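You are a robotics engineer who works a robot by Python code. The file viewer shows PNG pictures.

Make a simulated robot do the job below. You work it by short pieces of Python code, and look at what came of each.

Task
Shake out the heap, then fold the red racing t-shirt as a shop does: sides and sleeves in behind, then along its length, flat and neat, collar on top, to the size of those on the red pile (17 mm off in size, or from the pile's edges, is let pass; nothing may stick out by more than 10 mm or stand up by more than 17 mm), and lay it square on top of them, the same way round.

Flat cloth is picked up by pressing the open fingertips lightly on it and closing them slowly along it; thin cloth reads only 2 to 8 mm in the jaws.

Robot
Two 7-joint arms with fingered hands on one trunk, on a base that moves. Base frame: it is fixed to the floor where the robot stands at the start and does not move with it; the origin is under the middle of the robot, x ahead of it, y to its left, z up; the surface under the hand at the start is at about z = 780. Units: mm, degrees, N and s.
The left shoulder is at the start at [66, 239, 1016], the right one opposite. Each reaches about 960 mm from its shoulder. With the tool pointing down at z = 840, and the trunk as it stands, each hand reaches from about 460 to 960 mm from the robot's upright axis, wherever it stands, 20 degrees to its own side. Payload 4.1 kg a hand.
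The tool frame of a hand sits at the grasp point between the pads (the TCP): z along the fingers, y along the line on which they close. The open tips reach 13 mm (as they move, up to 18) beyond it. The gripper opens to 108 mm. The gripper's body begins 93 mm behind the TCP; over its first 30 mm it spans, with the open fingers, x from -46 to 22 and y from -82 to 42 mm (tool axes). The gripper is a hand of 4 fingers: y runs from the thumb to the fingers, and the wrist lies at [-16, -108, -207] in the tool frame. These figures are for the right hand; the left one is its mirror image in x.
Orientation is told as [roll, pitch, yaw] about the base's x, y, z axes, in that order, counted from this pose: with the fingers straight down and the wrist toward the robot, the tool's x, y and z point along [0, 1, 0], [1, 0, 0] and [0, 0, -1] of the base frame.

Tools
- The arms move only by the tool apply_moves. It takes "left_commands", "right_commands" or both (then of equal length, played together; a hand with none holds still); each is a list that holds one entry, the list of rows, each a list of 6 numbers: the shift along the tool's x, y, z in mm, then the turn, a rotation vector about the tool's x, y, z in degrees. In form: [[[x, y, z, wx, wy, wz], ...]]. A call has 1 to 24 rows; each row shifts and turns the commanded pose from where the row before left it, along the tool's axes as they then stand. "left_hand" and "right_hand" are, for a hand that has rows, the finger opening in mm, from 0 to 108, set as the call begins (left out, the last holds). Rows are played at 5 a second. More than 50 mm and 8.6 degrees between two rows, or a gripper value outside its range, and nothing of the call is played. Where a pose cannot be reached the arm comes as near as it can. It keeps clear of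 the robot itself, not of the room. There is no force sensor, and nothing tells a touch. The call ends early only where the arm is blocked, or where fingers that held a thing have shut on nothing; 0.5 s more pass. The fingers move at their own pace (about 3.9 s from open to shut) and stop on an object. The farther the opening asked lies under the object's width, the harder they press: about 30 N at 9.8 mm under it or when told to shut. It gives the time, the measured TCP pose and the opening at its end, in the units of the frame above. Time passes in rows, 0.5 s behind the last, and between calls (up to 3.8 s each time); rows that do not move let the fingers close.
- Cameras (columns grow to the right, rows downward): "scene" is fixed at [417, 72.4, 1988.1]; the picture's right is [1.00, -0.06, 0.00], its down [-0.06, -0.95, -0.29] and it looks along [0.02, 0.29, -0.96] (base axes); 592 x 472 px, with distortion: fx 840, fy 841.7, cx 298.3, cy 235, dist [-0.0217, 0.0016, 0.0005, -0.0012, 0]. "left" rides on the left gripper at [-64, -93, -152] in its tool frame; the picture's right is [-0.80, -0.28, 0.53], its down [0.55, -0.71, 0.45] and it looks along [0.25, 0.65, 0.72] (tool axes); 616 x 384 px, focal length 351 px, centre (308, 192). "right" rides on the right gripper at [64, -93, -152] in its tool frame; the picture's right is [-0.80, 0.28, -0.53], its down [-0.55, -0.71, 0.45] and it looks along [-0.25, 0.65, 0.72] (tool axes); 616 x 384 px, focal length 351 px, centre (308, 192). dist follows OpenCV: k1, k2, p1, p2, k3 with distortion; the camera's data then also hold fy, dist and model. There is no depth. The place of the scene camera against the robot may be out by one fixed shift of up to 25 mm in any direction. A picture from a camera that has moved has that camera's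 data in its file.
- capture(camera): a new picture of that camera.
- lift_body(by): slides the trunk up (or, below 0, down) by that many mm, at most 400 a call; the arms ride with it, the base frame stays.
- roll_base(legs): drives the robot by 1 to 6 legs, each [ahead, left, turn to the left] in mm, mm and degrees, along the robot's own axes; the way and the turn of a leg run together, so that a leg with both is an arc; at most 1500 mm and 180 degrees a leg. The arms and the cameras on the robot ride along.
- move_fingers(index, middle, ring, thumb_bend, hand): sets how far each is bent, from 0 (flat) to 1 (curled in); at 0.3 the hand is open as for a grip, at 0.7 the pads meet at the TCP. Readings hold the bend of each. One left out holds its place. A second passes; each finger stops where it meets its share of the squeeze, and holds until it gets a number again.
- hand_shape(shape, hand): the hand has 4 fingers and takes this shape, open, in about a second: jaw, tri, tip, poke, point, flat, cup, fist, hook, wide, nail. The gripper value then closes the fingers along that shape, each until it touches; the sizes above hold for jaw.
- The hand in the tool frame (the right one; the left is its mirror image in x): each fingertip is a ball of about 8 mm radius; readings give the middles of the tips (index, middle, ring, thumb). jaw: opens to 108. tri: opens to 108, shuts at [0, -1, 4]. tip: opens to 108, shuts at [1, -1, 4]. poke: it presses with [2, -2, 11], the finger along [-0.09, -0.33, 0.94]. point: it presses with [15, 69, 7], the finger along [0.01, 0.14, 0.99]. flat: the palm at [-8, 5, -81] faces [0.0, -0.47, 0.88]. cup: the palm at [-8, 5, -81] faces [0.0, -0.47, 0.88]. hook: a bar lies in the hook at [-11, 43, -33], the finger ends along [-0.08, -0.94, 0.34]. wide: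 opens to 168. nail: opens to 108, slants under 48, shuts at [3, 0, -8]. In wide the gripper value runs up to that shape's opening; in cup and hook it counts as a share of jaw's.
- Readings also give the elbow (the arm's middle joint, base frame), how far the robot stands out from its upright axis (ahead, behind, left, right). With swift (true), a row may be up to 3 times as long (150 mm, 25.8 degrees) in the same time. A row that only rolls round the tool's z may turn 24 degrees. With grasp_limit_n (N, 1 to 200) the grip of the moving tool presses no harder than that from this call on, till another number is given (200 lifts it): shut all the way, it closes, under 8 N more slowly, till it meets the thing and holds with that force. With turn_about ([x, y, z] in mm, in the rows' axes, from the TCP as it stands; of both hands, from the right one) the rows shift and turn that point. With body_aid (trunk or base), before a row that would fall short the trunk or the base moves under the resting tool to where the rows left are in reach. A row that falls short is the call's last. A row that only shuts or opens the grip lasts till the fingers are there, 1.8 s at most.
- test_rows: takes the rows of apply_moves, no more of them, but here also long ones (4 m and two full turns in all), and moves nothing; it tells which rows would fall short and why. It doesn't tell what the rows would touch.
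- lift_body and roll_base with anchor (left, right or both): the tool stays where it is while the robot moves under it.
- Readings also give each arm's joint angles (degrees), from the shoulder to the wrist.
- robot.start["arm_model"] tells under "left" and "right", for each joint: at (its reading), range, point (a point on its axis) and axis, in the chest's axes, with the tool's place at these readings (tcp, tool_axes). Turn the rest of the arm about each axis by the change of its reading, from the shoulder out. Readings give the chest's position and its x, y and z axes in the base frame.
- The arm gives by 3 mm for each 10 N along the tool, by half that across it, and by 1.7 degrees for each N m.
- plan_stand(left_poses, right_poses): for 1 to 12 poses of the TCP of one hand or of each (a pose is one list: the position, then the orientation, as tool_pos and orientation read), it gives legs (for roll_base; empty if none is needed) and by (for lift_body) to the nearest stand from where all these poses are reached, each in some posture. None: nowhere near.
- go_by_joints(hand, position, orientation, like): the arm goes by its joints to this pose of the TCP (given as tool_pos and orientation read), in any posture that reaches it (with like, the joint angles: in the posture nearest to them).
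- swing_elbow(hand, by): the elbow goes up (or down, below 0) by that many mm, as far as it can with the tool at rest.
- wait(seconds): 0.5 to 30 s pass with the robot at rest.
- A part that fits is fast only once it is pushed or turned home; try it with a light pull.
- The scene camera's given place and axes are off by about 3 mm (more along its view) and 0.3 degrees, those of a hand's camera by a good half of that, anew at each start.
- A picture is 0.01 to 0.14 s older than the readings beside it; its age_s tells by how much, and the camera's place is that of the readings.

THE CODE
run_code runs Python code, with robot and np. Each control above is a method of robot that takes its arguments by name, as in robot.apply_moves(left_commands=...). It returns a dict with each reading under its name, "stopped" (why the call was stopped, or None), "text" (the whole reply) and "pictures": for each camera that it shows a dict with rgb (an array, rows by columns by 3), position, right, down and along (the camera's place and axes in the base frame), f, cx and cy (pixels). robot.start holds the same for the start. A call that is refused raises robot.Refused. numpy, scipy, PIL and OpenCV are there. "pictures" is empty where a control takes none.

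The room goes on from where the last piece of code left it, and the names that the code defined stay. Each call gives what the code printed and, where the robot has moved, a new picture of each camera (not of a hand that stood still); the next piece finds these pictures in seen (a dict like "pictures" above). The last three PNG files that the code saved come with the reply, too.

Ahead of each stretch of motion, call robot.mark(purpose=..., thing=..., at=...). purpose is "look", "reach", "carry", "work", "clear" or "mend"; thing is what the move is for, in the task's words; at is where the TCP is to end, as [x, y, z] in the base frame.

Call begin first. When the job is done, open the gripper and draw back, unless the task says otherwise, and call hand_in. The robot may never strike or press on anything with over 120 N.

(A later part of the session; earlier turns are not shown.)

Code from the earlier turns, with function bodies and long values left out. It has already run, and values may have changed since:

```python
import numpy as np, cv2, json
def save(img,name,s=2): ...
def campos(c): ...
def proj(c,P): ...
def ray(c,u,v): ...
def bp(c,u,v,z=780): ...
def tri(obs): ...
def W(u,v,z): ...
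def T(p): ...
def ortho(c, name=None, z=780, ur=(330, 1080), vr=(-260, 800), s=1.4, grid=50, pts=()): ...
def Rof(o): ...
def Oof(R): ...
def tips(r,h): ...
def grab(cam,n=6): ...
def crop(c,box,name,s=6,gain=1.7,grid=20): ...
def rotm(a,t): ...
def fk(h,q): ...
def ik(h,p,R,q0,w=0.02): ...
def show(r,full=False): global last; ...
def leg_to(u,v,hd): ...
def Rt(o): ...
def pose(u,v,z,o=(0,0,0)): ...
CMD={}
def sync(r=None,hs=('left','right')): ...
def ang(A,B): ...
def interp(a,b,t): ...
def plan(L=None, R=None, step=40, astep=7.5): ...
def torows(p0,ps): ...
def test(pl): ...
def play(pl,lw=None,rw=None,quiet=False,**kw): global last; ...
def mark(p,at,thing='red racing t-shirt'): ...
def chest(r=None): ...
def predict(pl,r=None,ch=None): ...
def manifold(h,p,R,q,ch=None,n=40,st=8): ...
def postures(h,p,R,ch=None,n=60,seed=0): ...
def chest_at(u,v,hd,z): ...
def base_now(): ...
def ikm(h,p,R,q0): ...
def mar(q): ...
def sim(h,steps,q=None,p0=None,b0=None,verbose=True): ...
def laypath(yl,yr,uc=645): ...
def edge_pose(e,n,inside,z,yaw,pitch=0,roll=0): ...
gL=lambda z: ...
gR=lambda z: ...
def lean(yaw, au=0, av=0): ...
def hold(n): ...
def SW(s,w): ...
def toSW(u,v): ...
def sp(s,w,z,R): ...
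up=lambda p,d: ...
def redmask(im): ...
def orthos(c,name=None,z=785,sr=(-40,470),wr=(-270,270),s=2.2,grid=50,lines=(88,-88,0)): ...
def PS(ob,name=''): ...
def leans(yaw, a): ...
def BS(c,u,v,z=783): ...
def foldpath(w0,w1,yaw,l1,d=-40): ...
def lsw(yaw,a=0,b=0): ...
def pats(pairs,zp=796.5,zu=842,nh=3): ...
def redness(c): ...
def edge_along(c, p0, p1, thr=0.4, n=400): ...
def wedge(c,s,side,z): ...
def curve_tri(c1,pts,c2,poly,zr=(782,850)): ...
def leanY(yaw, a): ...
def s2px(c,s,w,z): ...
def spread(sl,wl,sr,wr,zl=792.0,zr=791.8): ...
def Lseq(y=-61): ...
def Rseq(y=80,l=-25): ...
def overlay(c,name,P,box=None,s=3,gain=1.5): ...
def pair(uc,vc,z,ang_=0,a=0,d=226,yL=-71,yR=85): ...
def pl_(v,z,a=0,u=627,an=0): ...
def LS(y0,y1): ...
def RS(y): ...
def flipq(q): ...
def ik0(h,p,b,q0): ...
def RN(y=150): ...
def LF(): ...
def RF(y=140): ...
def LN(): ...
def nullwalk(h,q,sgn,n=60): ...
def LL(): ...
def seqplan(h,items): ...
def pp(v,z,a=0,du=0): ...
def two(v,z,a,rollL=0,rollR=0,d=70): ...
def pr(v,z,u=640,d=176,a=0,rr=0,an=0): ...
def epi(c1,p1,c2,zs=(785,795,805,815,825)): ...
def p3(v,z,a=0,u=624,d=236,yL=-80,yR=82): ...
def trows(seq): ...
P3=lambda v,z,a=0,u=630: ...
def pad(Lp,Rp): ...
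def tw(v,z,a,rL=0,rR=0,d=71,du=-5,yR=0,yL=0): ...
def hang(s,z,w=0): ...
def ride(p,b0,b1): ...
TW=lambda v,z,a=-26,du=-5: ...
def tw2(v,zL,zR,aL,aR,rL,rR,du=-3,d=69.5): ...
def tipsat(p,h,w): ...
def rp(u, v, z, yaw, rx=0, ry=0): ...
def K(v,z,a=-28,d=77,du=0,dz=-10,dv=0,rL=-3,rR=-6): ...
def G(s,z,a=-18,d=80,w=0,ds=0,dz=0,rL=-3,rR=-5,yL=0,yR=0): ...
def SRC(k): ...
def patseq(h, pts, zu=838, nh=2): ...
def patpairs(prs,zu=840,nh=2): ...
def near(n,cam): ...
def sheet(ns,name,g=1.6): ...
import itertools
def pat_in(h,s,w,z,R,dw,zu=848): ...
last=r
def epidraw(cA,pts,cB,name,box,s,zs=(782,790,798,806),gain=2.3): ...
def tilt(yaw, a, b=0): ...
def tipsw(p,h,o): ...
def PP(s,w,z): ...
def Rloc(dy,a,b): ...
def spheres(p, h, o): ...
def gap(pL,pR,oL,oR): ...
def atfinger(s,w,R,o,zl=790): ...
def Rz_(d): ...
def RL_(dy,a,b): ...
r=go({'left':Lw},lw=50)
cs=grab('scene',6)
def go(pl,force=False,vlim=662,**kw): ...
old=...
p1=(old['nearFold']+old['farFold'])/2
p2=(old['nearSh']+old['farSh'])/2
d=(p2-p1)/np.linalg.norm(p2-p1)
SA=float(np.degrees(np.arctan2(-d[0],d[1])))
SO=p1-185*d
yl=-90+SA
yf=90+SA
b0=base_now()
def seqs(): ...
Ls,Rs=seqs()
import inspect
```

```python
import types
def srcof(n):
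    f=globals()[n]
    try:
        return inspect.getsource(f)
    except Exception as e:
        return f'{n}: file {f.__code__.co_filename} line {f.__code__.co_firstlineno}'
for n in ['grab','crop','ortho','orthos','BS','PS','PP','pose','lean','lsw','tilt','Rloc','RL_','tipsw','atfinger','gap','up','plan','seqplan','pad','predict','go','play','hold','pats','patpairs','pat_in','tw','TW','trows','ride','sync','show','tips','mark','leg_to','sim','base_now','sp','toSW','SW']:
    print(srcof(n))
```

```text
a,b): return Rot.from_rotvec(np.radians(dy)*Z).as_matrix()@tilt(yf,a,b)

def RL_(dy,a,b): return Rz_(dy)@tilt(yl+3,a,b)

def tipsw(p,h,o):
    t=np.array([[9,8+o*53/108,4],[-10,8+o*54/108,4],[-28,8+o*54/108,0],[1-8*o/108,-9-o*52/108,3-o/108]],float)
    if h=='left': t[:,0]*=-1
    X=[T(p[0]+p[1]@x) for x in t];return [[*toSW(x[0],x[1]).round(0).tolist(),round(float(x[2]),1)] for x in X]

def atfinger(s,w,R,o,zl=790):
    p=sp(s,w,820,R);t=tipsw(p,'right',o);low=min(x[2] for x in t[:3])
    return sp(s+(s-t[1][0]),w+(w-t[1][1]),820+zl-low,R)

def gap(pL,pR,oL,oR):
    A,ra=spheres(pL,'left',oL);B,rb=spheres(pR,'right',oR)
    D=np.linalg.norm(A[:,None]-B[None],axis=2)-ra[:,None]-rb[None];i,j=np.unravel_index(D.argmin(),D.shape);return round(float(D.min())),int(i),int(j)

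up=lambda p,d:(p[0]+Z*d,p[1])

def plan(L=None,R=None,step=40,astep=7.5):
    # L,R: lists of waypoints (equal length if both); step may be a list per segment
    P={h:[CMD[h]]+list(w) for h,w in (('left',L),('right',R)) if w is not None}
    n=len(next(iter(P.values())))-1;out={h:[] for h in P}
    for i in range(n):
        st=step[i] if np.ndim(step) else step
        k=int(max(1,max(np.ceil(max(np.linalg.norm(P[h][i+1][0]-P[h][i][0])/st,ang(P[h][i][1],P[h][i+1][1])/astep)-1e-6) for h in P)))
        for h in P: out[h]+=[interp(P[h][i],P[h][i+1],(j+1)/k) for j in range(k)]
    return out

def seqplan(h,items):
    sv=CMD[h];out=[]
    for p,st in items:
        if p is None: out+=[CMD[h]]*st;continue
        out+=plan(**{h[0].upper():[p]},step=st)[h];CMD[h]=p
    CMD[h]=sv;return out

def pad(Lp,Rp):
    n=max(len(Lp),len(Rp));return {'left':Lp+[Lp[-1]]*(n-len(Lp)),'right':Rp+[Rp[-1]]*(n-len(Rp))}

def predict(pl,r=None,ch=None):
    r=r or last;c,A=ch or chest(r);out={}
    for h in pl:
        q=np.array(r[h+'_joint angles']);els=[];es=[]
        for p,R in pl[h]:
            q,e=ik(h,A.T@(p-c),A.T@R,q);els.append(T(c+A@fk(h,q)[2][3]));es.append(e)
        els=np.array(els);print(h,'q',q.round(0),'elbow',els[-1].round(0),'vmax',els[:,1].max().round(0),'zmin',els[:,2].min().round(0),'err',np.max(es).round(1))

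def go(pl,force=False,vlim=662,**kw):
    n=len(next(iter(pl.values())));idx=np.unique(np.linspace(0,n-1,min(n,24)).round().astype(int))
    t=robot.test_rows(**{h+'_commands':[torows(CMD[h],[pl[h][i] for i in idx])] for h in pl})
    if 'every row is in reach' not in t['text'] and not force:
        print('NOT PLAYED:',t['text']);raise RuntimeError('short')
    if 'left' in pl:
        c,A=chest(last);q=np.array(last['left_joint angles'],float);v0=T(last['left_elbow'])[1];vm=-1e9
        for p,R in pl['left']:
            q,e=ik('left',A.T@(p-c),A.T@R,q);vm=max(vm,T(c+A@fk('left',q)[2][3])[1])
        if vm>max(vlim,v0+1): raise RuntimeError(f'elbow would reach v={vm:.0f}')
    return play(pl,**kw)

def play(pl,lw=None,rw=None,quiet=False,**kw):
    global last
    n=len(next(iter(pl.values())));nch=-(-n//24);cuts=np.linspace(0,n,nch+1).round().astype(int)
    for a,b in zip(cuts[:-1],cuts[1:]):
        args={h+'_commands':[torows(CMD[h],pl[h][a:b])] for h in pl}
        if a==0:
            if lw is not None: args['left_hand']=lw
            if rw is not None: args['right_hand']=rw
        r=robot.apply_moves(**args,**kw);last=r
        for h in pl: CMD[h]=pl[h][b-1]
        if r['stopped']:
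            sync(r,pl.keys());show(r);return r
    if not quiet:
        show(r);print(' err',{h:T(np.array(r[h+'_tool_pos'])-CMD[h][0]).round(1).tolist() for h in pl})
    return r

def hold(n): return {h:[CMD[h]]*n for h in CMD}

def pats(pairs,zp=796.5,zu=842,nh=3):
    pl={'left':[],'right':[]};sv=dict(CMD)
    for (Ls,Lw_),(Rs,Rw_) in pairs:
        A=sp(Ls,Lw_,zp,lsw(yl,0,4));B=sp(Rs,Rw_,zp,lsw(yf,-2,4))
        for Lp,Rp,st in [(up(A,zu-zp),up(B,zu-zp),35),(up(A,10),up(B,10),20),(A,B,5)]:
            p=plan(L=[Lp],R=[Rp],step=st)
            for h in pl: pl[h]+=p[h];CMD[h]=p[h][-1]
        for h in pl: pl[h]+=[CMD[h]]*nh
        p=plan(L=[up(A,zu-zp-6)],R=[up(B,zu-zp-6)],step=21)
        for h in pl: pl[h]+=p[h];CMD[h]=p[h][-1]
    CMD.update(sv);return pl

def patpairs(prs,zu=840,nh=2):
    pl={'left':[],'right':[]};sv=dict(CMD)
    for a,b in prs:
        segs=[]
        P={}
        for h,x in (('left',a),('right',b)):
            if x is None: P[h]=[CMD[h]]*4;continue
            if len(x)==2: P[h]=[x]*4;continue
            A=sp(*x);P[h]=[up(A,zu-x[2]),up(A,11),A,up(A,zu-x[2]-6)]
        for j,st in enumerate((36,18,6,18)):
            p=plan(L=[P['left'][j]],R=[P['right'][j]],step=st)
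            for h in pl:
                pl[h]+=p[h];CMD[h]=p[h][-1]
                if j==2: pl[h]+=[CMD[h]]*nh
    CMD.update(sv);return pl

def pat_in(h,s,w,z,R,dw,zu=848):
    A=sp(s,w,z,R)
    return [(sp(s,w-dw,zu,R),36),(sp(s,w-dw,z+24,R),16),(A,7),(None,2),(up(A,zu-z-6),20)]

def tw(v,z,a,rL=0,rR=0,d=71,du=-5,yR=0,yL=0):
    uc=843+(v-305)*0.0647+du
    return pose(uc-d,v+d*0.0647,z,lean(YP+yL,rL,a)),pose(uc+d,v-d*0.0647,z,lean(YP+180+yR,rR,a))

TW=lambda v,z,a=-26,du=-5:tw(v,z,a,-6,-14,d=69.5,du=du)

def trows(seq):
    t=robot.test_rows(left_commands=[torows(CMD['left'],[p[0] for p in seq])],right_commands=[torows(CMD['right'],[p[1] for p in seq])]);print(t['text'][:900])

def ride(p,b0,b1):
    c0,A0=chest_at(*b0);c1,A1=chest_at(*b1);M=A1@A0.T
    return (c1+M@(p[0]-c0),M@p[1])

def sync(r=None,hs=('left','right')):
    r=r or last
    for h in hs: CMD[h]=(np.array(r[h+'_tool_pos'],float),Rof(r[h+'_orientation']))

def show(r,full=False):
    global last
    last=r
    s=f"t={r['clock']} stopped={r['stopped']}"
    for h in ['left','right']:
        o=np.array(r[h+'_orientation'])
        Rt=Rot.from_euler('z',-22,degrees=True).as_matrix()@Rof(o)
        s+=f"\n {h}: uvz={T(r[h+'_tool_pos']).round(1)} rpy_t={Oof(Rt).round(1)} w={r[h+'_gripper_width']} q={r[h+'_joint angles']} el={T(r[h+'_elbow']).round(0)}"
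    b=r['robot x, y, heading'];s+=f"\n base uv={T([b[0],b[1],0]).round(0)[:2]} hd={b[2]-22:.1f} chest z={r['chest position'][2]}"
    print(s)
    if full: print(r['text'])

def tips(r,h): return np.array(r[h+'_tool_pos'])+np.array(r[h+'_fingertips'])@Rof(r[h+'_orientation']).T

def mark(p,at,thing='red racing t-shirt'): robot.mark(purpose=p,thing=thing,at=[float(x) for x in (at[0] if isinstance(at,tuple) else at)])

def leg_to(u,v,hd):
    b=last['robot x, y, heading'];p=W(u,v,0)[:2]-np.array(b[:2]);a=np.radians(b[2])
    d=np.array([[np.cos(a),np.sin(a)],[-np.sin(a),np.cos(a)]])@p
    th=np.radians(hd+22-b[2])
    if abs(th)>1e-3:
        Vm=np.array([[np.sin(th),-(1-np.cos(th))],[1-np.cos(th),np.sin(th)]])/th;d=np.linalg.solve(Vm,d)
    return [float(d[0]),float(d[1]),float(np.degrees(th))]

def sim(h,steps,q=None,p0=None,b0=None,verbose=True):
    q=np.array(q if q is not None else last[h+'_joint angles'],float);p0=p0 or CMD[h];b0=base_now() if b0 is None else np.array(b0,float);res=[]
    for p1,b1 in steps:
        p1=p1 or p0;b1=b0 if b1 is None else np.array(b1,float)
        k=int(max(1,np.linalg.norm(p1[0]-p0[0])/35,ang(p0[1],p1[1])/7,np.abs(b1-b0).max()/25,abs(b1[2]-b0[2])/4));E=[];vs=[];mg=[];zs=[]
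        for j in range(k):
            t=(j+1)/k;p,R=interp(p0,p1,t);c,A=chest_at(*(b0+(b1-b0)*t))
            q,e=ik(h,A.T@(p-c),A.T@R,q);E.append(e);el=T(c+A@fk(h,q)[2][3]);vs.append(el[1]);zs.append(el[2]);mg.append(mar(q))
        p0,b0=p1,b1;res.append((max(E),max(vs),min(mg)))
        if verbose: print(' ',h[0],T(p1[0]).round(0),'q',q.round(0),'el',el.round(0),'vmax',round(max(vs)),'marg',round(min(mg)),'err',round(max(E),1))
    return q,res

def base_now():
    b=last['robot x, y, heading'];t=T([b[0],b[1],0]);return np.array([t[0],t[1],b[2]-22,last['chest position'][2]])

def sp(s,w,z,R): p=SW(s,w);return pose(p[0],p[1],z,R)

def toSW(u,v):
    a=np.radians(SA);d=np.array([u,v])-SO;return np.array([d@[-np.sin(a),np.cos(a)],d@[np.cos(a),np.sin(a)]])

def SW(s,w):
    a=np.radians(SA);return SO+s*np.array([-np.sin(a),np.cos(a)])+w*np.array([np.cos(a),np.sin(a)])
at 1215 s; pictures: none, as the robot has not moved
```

```python
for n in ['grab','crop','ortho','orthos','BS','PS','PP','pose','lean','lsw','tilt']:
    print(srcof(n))
cs=grab('scene');cl=grab('left');cr=grab('right')
from PIL import Image
Image.fromarray(np.uint8(cs['rgb'])).resize((1184,944),Image.LANCZOS).save('a.png')
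orthos(cs,'b.png')
Image.fromarray(np.uint8(np.vstack([cl['rgb'],cr['rgb']]))).resize((924,1152),Image.LANCZOS).save('c.png')
```

```text
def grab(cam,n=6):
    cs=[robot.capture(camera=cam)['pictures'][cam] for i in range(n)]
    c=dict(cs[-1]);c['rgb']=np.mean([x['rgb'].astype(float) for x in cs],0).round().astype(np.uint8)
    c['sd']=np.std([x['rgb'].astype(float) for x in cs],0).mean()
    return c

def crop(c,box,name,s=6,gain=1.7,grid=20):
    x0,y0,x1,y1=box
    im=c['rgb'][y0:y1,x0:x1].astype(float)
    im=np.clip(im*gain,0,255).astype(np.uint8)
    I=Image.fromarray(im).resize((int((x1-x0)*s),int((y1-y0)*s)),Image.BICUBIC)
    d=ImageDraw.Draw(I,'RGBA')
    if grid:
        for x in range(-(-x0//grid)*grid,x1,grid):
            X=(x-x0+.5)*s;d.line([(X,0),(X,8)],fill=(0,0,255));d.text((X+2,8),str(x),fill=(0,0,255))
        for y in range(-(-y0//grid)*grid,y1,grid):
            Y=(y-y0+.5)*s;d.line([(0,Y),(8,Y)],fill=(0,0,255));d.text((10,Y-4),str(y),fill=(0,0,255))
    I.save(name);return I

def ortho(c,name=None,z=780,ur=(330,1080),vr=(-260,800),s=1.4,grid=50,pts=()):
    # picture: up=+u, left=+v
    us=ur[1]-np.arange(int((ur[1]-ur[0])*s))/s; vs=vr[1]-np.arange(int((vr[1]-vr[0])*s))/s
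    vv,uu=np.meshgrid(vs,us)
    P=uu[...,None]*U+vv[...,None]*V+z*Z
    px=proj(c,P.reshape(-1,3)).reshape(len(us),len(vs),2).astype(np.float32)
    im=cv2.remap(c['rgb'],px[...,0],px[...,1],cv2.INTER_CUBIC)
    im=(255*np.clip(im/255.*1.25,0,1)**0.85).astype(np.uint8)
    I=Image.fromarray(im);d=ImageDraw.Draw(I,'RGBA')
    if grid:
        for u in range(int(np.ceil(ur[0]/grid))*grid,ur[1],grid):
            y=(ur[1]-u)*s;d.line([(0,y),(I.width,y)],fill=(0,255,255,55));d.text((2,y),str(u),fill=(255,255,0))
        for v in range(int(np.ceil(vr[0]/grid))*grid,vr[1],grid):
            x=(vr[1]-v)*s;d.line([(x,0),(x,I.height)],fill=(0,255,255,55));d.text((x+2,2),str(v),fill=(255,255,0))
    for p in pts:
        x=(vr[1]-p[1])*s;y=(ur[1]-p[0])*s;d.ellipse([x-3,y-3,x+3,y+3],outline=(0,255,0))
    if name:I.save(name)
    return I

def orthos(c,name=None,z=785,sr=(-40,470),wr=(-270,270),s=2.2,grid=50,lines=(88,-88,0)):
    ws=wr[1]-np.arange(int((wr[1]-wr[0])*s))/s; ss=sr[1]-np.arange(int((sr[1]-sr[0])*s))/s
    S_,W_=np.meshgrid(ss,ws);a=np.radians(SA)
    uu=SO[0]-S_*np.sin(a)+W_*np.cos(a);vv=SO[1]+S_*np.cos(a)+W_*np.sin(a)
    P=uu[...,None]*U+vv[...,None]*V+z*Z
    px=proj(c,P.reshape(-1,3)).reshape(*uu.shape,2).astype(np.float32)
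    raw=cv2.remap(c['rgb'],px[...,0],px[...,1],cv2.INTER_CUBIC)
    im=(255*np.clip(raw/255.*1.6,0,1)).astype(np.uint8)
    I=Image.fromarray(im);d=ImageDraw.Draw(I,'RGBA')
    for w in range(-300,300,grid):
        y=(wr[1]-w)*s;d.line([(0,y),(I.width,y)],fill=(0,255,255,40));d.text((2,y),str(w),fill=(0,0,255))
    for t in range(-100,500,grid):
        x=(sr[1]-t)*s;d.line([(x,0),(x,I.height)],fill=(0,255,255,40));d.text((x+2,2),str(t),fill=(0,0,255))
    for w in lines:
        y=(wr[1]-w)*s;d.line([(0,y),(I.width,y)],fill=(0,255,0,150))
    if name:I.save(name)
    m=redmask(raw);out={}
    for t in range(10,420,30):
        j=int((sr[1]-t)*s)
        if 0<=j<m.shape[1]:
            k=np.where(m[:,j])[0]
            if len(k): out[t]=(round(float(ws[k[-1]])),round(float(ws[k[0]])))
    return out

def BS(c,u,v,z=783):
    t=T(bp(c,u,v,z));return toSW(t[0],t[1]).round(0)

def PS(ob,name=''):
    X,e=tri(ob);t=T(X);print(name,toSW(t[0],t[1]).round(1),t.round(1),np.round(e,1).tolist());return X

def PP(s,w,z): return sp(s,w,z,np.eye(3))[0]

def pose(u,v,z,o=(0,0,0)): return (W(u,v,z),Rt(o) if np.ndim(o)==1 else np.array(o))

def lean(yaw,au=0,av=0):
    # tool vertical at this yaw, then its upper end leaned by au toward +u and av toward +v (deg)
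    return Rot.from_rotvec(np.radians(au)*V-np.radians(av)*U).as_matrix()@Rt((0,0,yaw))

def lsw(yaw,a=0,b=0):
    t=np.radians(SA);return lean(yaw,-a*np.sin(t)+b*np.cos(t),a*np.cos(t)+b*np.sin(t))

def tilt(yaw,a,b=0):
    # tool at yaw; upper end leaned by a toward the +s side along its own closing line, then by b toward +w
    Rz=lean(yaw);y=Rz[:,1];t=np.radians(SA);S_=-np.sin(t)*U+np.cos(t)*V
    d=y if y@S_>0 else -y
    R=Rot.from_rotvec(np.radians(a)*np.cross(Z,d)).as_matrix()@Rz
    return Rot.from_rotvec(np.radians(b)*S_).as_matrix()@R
at 1215 s; pictures: a.png, b.png, c.png
```

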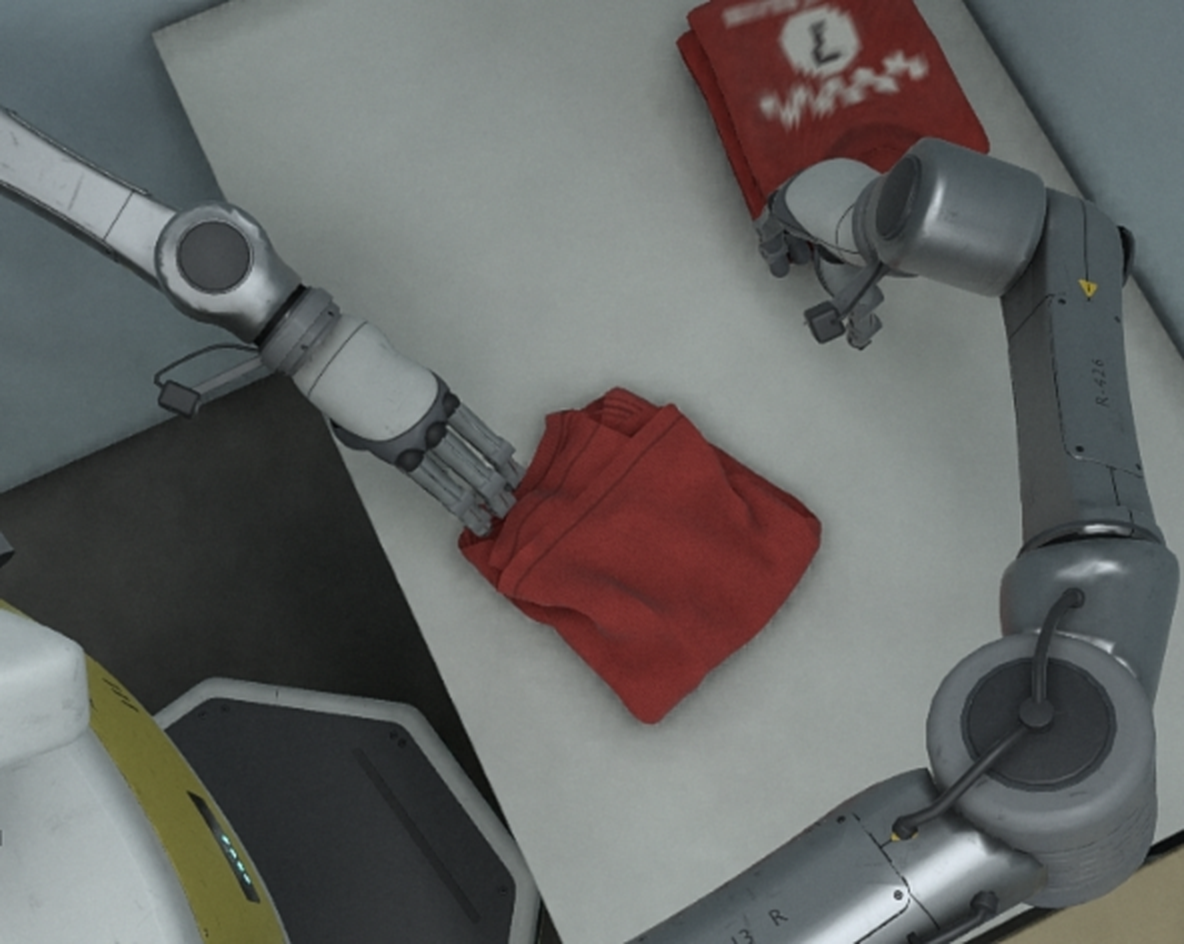

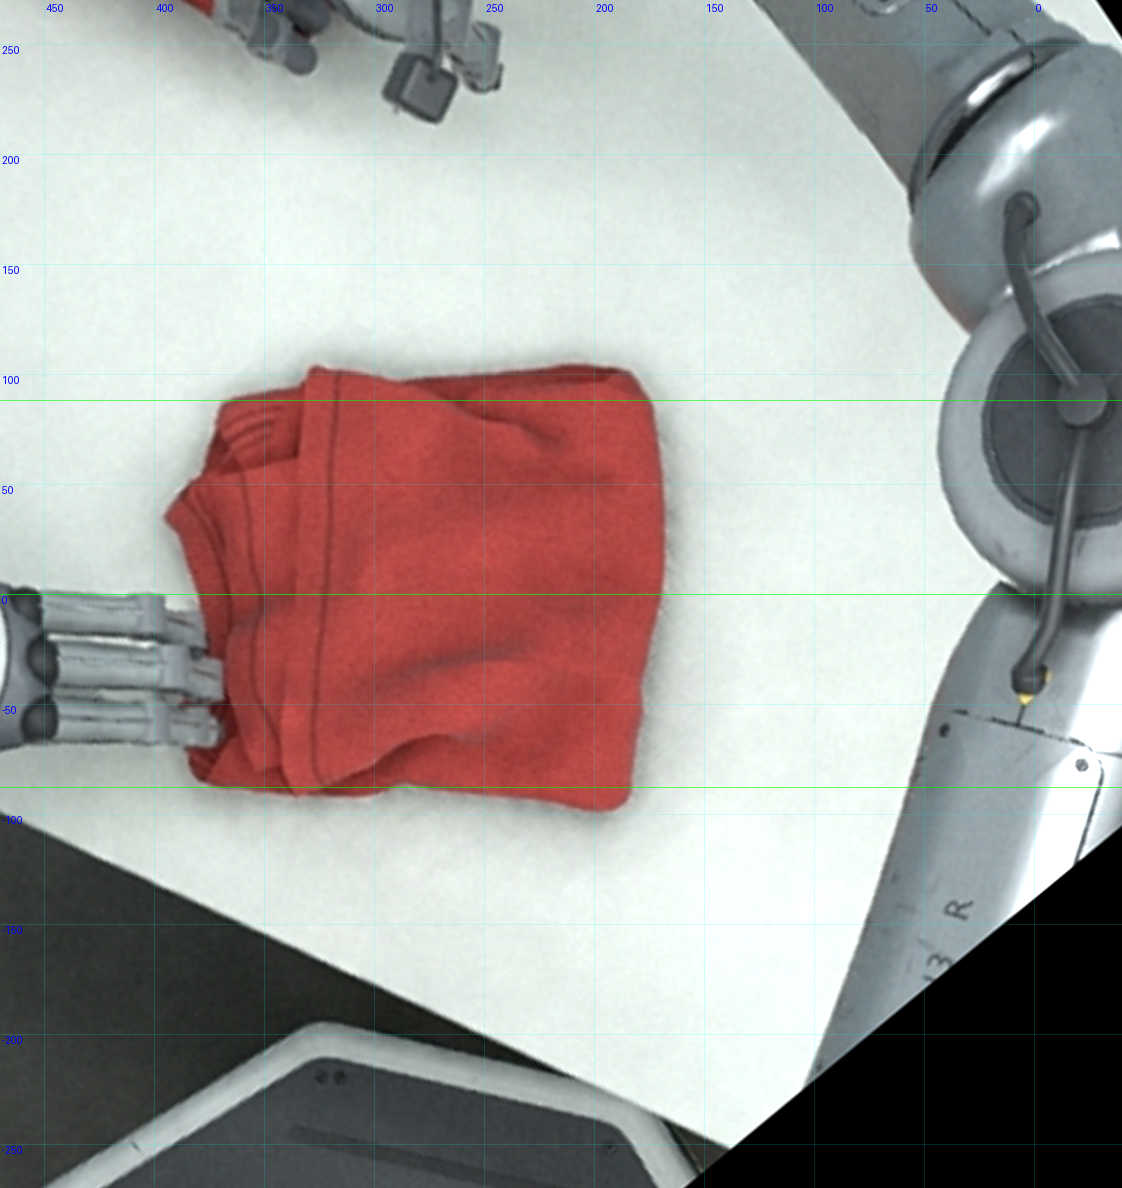

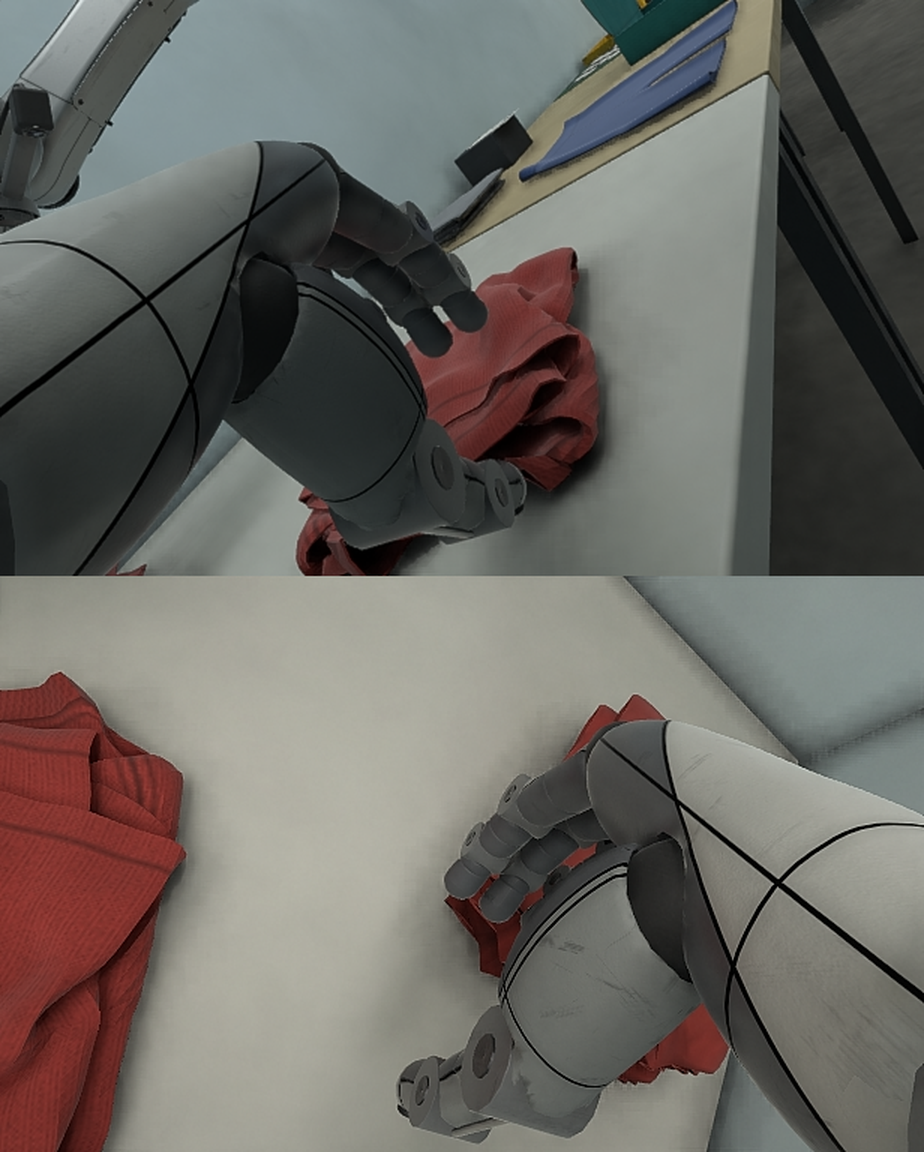

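```python
crop(cl,(270,150,420,340),'a.png',s=6,gain=1.8)
crop(cr,(0,55,150,384),'b.png',s=3.5,gain=1.6)
orthos(cs,'c.png',z=800,sr=(150,420),wr=(-130,130),s=4.2,grid=25,lines=())
```

```text
at 1215 s; pictures: a.png, b.png, c.png
```

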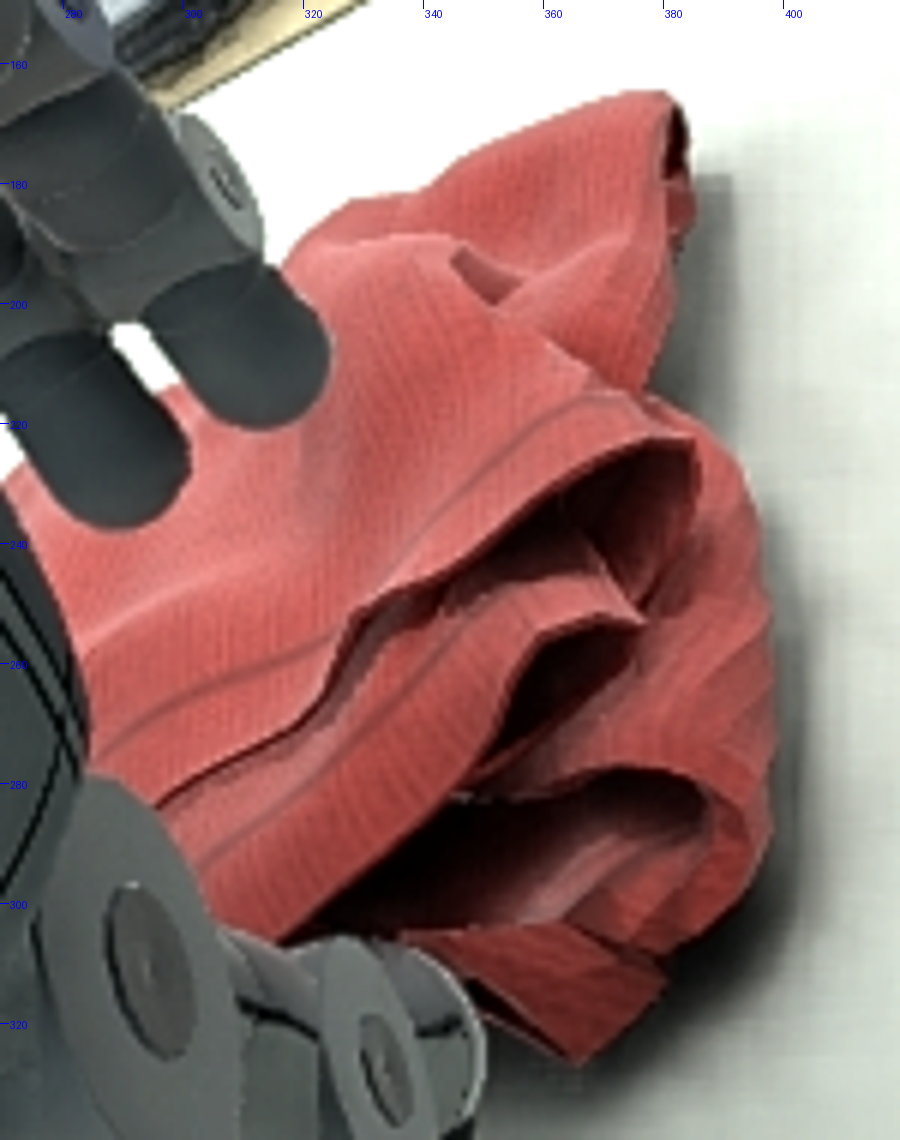

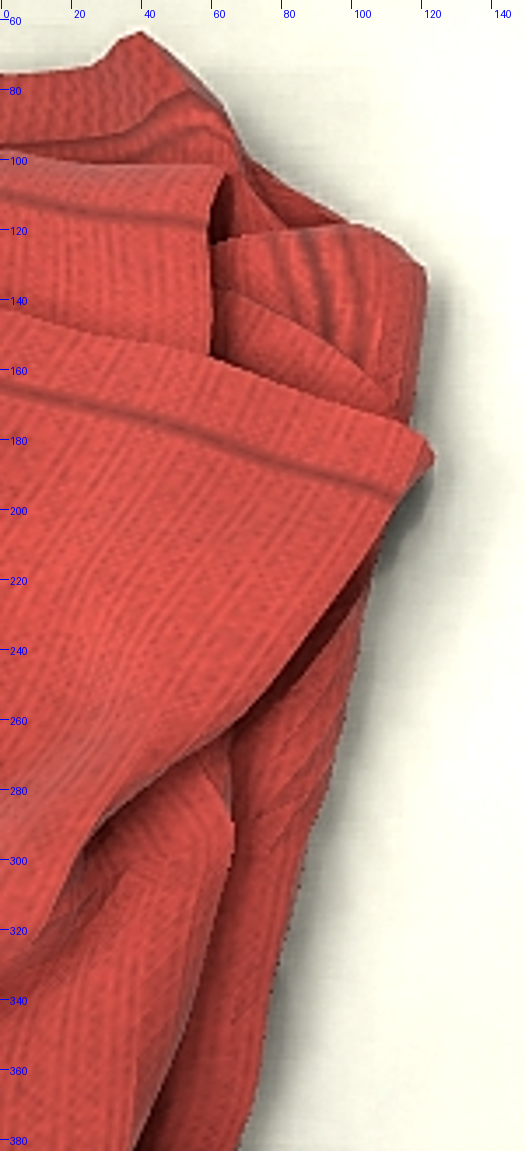

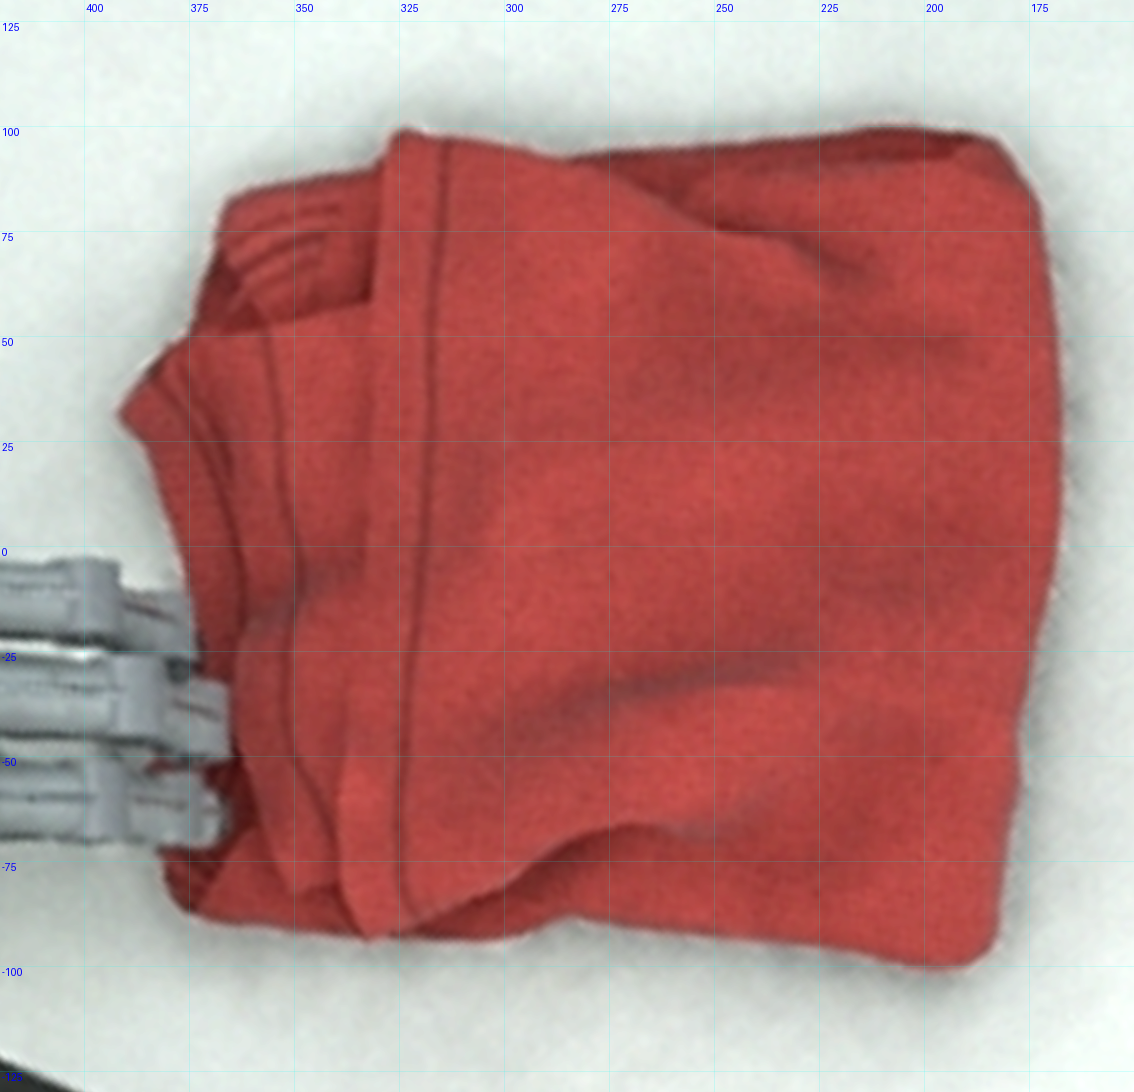

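```python
def spx(s,w,z=800): return proj(cs,PP(s,w,z)[None])[0]
for nm,cam,px,sw_ in [('front hem near',cl,(384,223),(332,-93)),('back hem near',cl,(376,253),(350,-82)),('near shoulder',cl,(380,312),(378,-84)),('near fold corner',cl,(380,166),(187,-96)),
   ('back hem far',cr,(65,103),(375,50)),('front hem far',cr,(123,185),(324,99)),('collar far',cr,(39,64),(392,32)),('far shoulder',cr,(121,133),(366,82)),('front hem x back fold',cr,(60,156),(332,58))]:
    p=spx(*sw_);PS([(cs,p[0],p[1]),(cam,*px)],nm)
print(tipsw(CMD['left'],'left',50), toSW(*T(CMD['left'][0])[:2]))
print(CMD['left'][1].round(2), tilt(yl+3,33,0).round(2))
```

```text
front hem near [330.2 -94.9] [450.6 177.2 808.7] [[-0.2, 0.4], [-0.9, 0.5]]
back hem near [349.3 -83. ] [453.4 199.5 802.5] [[-0.2, 0.4], [-0.9, 0.4]]
near shoulder [382.4 -77.8] [444.1 231.7 786.5] [[1.2, -2.7], [6.7, -3.3]]
near fold corner [187.1 -96.5] [509.5  46.7 797.2] [[-0.3, 0.5], [-0.7, 0.4]]
back hem far [373.2  48.8] [562.8 276.7 802.1] [[0.4, 0.9], [1.6, -1.4]]
front hem far [324.   98.6] [628.7 253.1 802. ] [[-0.1, -0.3], [-0.4, 0.5]]
collar far [388.8  29. ] [538.2 282.5 812.2] [[0.1, 0.1], [0.4, -0.2]]
far shoulder [368.3  85.2] [597.8 287.7 788.9] [[0.1, 0.0], [0.1, -0.1]]
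front hem x back fold [332.3  57.6] [588.1 243.4 802.6] [[-0.3, -0.5], [-0.7, 1.0]]
[[362.0, -73.0, 853.6], [364.0, -54.0, 854.1], [367.0, -36.0, 857.7], [419.0, -66.0, 819.5]] [392.5678054  -66.39833065]
[[ 0.62  0.65  0.43]
 [ 0.78 -0.53 -0.33]
 [ 0.01  0.54 -0.84]] [[ 0.64  0.64  0.42]
 [ 0.77 -0.54 -0.35]
 [-0.    0.54 -0.84]]
at 1215 s; pictures: none, as the robot has not moved
```

```python
print(last['left_fingertips'],last['left_gripper_width'],last['right_fingertips'],last['right_gripper_width'])
b0=base_now()
def unf(h,w,dy=0,b=0):
    f=RL_ if h=='left' else Rloc
    return [sp(330,w,860,f(dy,0,b)),sp(328,w,808,f(dy,0,b)),sp(305,w,850,f(dy,0,b)),sp(260,w,905,f(dy,0,b)),sp(180,w,925,f(dy,-8,b)),sp(100,w,900,f(dy,-18,b)),sp(50,w,850,f(dy,-25,b)),sp(30,w,808,f(dy,-28,b)),sp(-10,w,830,f(dy,-28,b))]
for B1 in [(100,-70,31,1235),(100,-40,31,1235),(100,-90,28,1235)]:
    print(B1)
    for h,w,b in (('left',-62,-8),('right',38,8)):
        b1=np.array([*b0[:3],1235]);p1=ride(CMD[h],b0,b1);p2=ride(p1,b1,np.array(B1,float))
        print('  after ride',T(p2[0]).round(0))
        sim(h,[(p,None) for p in unf(h,w,0,b)],p0=p2,b0=B1)
print(gap(unf('left',-62,0,-8)[1],unf('right',38,0,8)[1],50,50))
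```

```text
[[-9.0, 33.4, 4.6], [9.3, 32.8, 5.7], [27.8, 33.3, -0.3], [2.8, -34.1, 3.6]] 50.4 [[7.3, 38.6, 4.1], [-10.3, 40.1, 5.3], [-28.3, 39.9, -0.2], [-4.7, -40.0, 3.0]] 63.7
(100, -70, 31, 1235)
  after ride [366. 214. 910.]
  l [481. 191. 860.] q [  93.   43. -129.  111.  -43.   -3.  113.] el [ 290.  479. 1303.] vmax 556 marg 18 err 0.0
  l [481. 189. 808.] q [  86.   40. -128.  106.  -45.   -4.  111.] el [ 296.  478. 1253.] vmax 478 marg 19 err 0.0
  l [491. 168. 850.] q [  94.   38. -130.  110.  -41.   -6.  114.] el [ 314.  459. 1298.] vmax 459 marg 17 err 0.0
  l [510. 127. 905.] q [ 104.   34. -131.  113.  -36.   -6.  118.] el [ 338.  420. 1355.] vmax 440 marg 16 err 0.0
  l [544.  55. 925.] q [ 118.   17. -133.  107.  -23.   -4.  127.] el [ 391.  293. 1413.] vmax 356 marg 14 err 0.0
  l [577. -18. 900.] q [ 125.   -2. -135.   93.  -12.    6.  134.] el [ 415.  158. 1404.] vmax 223 marg 12 err 0.0
  l [599. -63. 850.] q [ 125.  -17. -139.   76.   -6.   16.  137.] el [ 420.   78. 1348.] vmax 116 marg 6 err 0.0
  l [607. -81. 808.] q [ 117.  -23. -141.   62.  -17.   25.  148.] el [ 425.   66. 1289.] vmax 66 marg 0 err 0.0
  l [ 624. -117.  830.] q [ 111.  -23. -130.   50.  -37.   38.  158.] el [ 428.   73. 1263.] vmax 73 marg 0 err 0.0
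  after ride [638. 315. 970.]
  r [571. 233. 860.] q [ 74.  38. -95.  80. -55.  37. 130.] el [ 670. -156. 1184.] vmax -82 marg 38 err 0.0
  r [572. 231. 808.] q [ 69.  35. -95.  75. -55.  35. 126.] el [ 660. -152. 1146.] vmax -152 marg 46 err 0.0
  r [582. 210. 850.] q [ 72.  41. -95.  81. -55.  37. 128.] el [ 672. -177. 1178.] vmax -177 marg 44 err 0.0
  r [601. 170. 905.] q [ 75.  50. -94.  88. -54.  40. 128.] el [ 680. -224. 1217.] vmax -201 marg 44 err 0.0
  r [634.  97. 925.] q [ 65.  62. -85.  93. -47.  43. 114.] el [ 666. -322. 1204.] vmax -275 marg 50 err 0.0
  r [668.  24. 900.] q [ 48.  68. -74.  90. -34.  48.  92.] el [ 632. -395. 1163.] vmax -363 marg 52 err 0.0
  r [689. -21. 850.] q [ 38.  67. -69.  81. -26.  55.  77.] el [ 608. -415. 1120.] vmax -408 marg 58 err 0.0
  r [698. -39. 808.] q [ 34.  63. -68.  72. -22.  60.  69.] el [ 598. -410. 1089.] vmax -410 marg 55 err 0.0
  r [714. -75. 830.] q [ 33.  67. -68.  72. -21.  65.  68.] el [ 596. -427. 1108.] vmax -427 marg 50 err 0.0
(100, -40, 31, 1235)
  after ride [366. 244. 910.]
  l [481. 191. 860.] q [  95.   39. -132.  114.  -33.   -9.  105.] el [ 313.  489. 1307.] vmax 585 marg 15 err 0.0
  l [481. 189. 808.] q [  88.   36. -131.  109.  -34.  -10.  103.] el [ 319.  488. 1256.] vmax 488 marg 16 err 0.0
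  l [491. 168. 850.] q [  95.   34. -132.  112.  -31.  -11.  106.] el [ 335.  469. 1300.] vmax 469 marg 15 err 0.0
  l [510. 127. 905.] q [ 105.   30. -131.  115.  -24.  -11.  110.] el [ 355.  429. 1355.] vmax 450 marg 15 err 0.0
  l [544.  55. 925.] q [ 119.   14. -132.  109.  -11.   -7.  118.] el [ 399.  299. 1413.] vmax 365 marg 15 err 0.0
  l [577. -18. 900.] q [ 128.   -6. -134.   93.    2.    4.  124.] el [ 412.  156. 1405.] vmax 227 marg 13 err 0.0
  l [599. -63. 850.] q [ 129.  -22. -141.   75.    9.   16.  129.] el [ 409.   71. 1346.] vmax 112 marg 1 err 0.0
  l [607. -81. 808.] q [ 110.  -23. -131.   53.  -39.   34.  161.] el [ 429.  105. 1259.] vmax 105 marg 0 err 0.0
  l [ 624. -117.  830.] q [ 93. -23. -99.  39. -83.  57. 167.] el [ 426.  123. 1187.] vmax 123 marg 0 err 0.2
  after ride [638. 345. 970.]
  r [571. 233. 860.] q [ 73.  42. -96.  85. -56.  35. 130.] el [ 675. -154. 1189.] vmax -59 marg 37 err 0.0
  r [572. 231. 808.] q [ 68.  39. -96.  80. -57.  34. 126.] el [ 666. -150. 1151.] vmax -150 marg 46 err 0.0
  r [582. 210. 850.] q [ 71.  45. -95.  85. -56.  36. 128.] el [ 675. -175. 1183.] vmax -175 marg 44 err 0.0
  r [601. 170. 905.] q [ 74.  54. -94.  92. -55.  39. 128.] el [ 680. -222. 1221.] vmax -199 marg 44 err 0.0
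  r [634.  97. 925.] q [ 63.  66. -85.  96. -46.  43. 112.] el [ 659. -319. 1209.] vmax -273 marg 48 err 0.0
  r [668.  24. 900.] q [ 47.  72. -75.  92. -32.  49.  89.] el [ 623. -387. 1173.] vmax -357 marg 49 err 0.0
  r [689. -21. 850.] q [ 36.  70. -70.  82. -23.  57.  73.] el [ 601. -403. 1131.] vmax -397 marg 57 err 0.0
  r [698. -39. 808.] q [ 33.  66. -70.  73. -20.  62.  66.] el [ 593. -396. 1100.] vmax -396 marg 53 err 0.0
  r [714. -75. 830.] q [ 32.  69. -69.  72. -19.  66.  65.] el [ 590. -412. 1119.] vmax -412 marg 49 err 0.0
(100, -90, 28, 1235)
  after ride [381. 180. 910.]
  l [481. 191. 860.] q [  91.   50. -128.  111.  -52.   -0.  119.] el [ 282.  476. 1300.] vmax 538 marg 19 err 0.0
  l [481. 189. 808.] q [  84.   47. -127.  106.  -54.   -2.  117.] el [ 290.  474. 1252.] vmax 474 marg 20 err 0.0
  l [491. 168. 850.] q [  92.   45. -130.  110.  -50.   -4.  120.] el [ 311.  456. 1299.] vmax 456 marg 17 err 0.0
  l [510. 127. 905.] q [ 103.   40. -132.  113.  -44.   -5.  125.] el [ 338.  416. 1357.] vmax 436 marg 15 err 0.0
  l [544.  55. 925.] q [ 117.   22. -135.  109.  -32.   -4.  133.] el [ 397.  288. 1417.] vmax 351 marg 12 err 0.0
  l [577. -18. 900.] q [ 123.    3. -136.   95.  -21.    5.  140.] el [ 427.  157. 1409.] vmax 220 marg 11 err 0.0
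  l [599. -63. 850.] q [ 122.  -12. -139.   79.  -15.   15.  143.] el [ 436.   79. 1354.] vmax 116 marg 8 err 0.0
  l [607. -81. 808.] q [ 118.  -19. -144.   69.  -12.   20.  144.] el [ 437.   50. 1306.] vmax 50 marg 3 err 0.0
  l [ 624. -117.  830.] q [ 119.  -22. -143.   62.  -10.   26.  145.] el [ 431.   29. 1304.] vmax 29 marg 1 err 0.0
  after ride [658. 267. 970.]
  r [571. 233. 860.] q [ 75.  31. -95.  73. -54.  39. 129.] el [ 654. -160. 1175.] vmax -119 marg 38 err 0.0
  r [572. 231. 808.] q [ 70.  28. -95.  68. -54.  38. 124.] el [ 643. -156. 1137.] vmax -156 marg 48 err 0.0
  r [582. 210. 850.] q [ 73.  34. -95.  74. -54.  39. 126.] el [ 657. -180. 1169.] vmax -180 marg 46 err 0.0
  r [601. 170. 905.] q [ 76.  42. -93.  82. -53.  42. 128.] el [ 670. -226. 1209.] vmax -203 marg 44 err 0.0
  r [634.  97. 925.] q [ 67.  55. -85.  88. -47.  44. 115.] el [ 663. -324. 1195.] vmax -277 marg 50 err 0.0
  r [668.  24. 900.] q [ 52.  62. -75.  86. -37.  49.  95.] el [ 632. -399. 1150.] vmax -366 marg 56 err 0.0
  r [689. -21. 850.] q [ 42.  60. -70.  77. -29.  56.  80.] el [ 606. -421. 1105.] vmax -413 marg 59 err 0.0
  r [698. -39. 808.] q [ 38.  57. -69.  69. -26.  61.  72.] el [ 595. -416. 1075.] vmax -416 marg 54 err 0.0
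  r [714. -75. 830.] q [ 38.  61. -68.  69. -25.  65.  72.] el [ 594. -435. 1093.] vmax -435 marg 50 err 0.0
(50, 14, 21)
at 1215 s; pictures: none, as the robot has not moved
```

```python
B1=np.array([100,-95,29.5,1235.])
HL=sp(322,-58,850,RL_(0,0,-8));HR=sp(324,38,850,Rloc(0,0,8))
mark('mend',HL)
r=robot.lift_body(by=70);sync(r);show(r)
lg=leg_to(*B1[:3]);print(lg)
r=robot.roll_base(legs=[lg]);sync(r);show(r)
```

```text
t=1215.8 stopped=the arm was blocked; the commanded pose is now the measured one
 left: uvz=[450.7 245.5 862.6] rpy_t=[  0.9 -32.7 -61. ] w=50.4 q=[17.4, 70.5, -60.9, 127.8, -52.3, 8.3, 95.4] el=[ 148.  675. 1048.]
 right: uvz=[739.4 252.4 921.7] rpy_t=[ 0.  12.3 96.1] w=63.7 q=[92.3, 28.9, -98.6, 62.9, -54.7, 51.5, 135.0] el=[ 626. -103. 1231.]
 base uv=[105.  64.] hd=11.9 chest z=1185.0
[-61.578536558957325, -147.5703475375041, 17.6]
t=1217.8 stopped=None
 left: uvz=[376.  180.4 862.3] rpy_t=[  0.8 -32.8 -43.5] w=50.4 q=[17.4, 70.5, -60.9, 127.9, -52.3, 8.2, 95.5] el=[ -42.  499. 1048.]
 right: uvz=[649.6 273.7 921.5] rpy_t=[  0.   12.3 113.5] w=63.7 q=[92.3, 29.0, -98.6, 63.0, -54.8, 51.5, 135.1] el=[ 648. -101. 1231.]
 base uv=[102. -96.] hd=29.2 chest z=1185.0
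at 1218 s; pictures: scene, right, left
```

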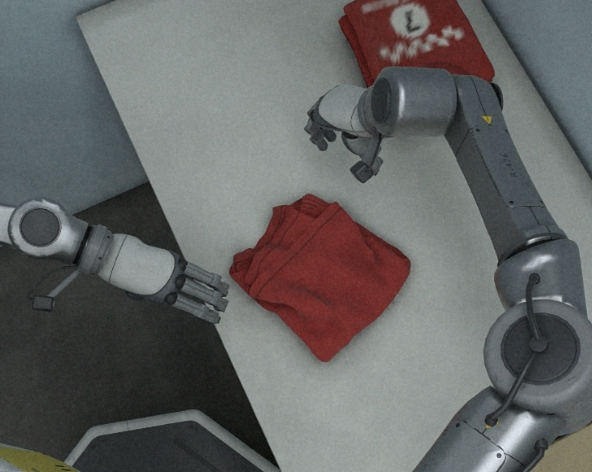

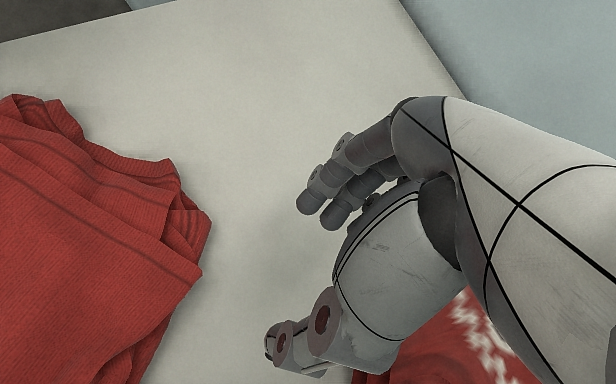

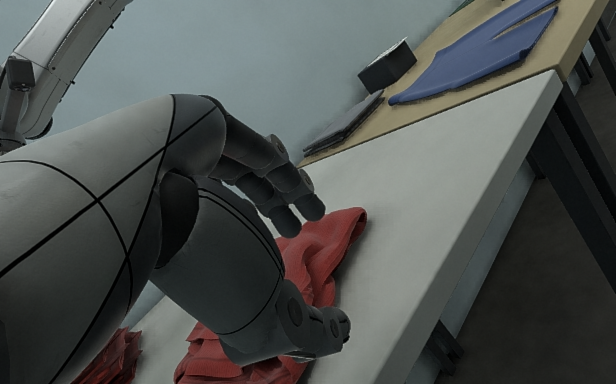

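```python
r=robot.lift_body(by=50);sync(r);show(r)
midL=sp(345,-120,900,RL_(8,14,-8));midR=sp(335,80,890,Rloc(0,4,8))
pl=plan(L=[midL,HL],R=[midR,HR],step=30)
predict(pl)
print(min(gap(a,b,50,50)[0] for a,b in zip(pl['left'],pl['right'])),len(pl['left']))
print([ (toSW(*T(p[0])[:2]).round(0).tolist(),round(p[0][2])) for p in pl['left']])
```

```text
t=1219.0 stopped=None
 left: uvz=[376.6 180.8 911.9] rpy_t=[  0.7 -32.8 -43.4] w=50.4 q=[17.3, 70.4, -60.6, 127.7, -52.9, 8.4, 96.1] el=[ -42.  498. 1097.]
 right: uvz=[649.9 273.3 970.6] rpy_t=[  0.   12.3 113.6] w=63.7 q=[92.2, 29.0, -98.6, 63.1, -54.8, 51.5, 135.1] el=[ 648. -101. 1280.]
 base uv=[102. -96.] hd=29.2 chest z=1234.5
left q [  90.   47. -128.  110.  -47.   -1.  113.] elbow [ 285.  471. 1289.] vmax 537.0 zmin 1130.0 err 0.0
right q [ 74.  33. -95.  74. -54.  38. 129.] elbow [ 663. -163. 1171.] vmax -105.0 zmin 1171.0 err 0.0
46 7
[([360.0, -150.0], 909), ([355.0, -140.0], 906), ([350.0, -130.0], 903), ([345.0, -120.0], 900), ([337.0, -99.0], 883), ([330.0, -79.0], 867), ([322.0, -58.0], 850)]
at 1219 s; pictures: scene, right, left
```

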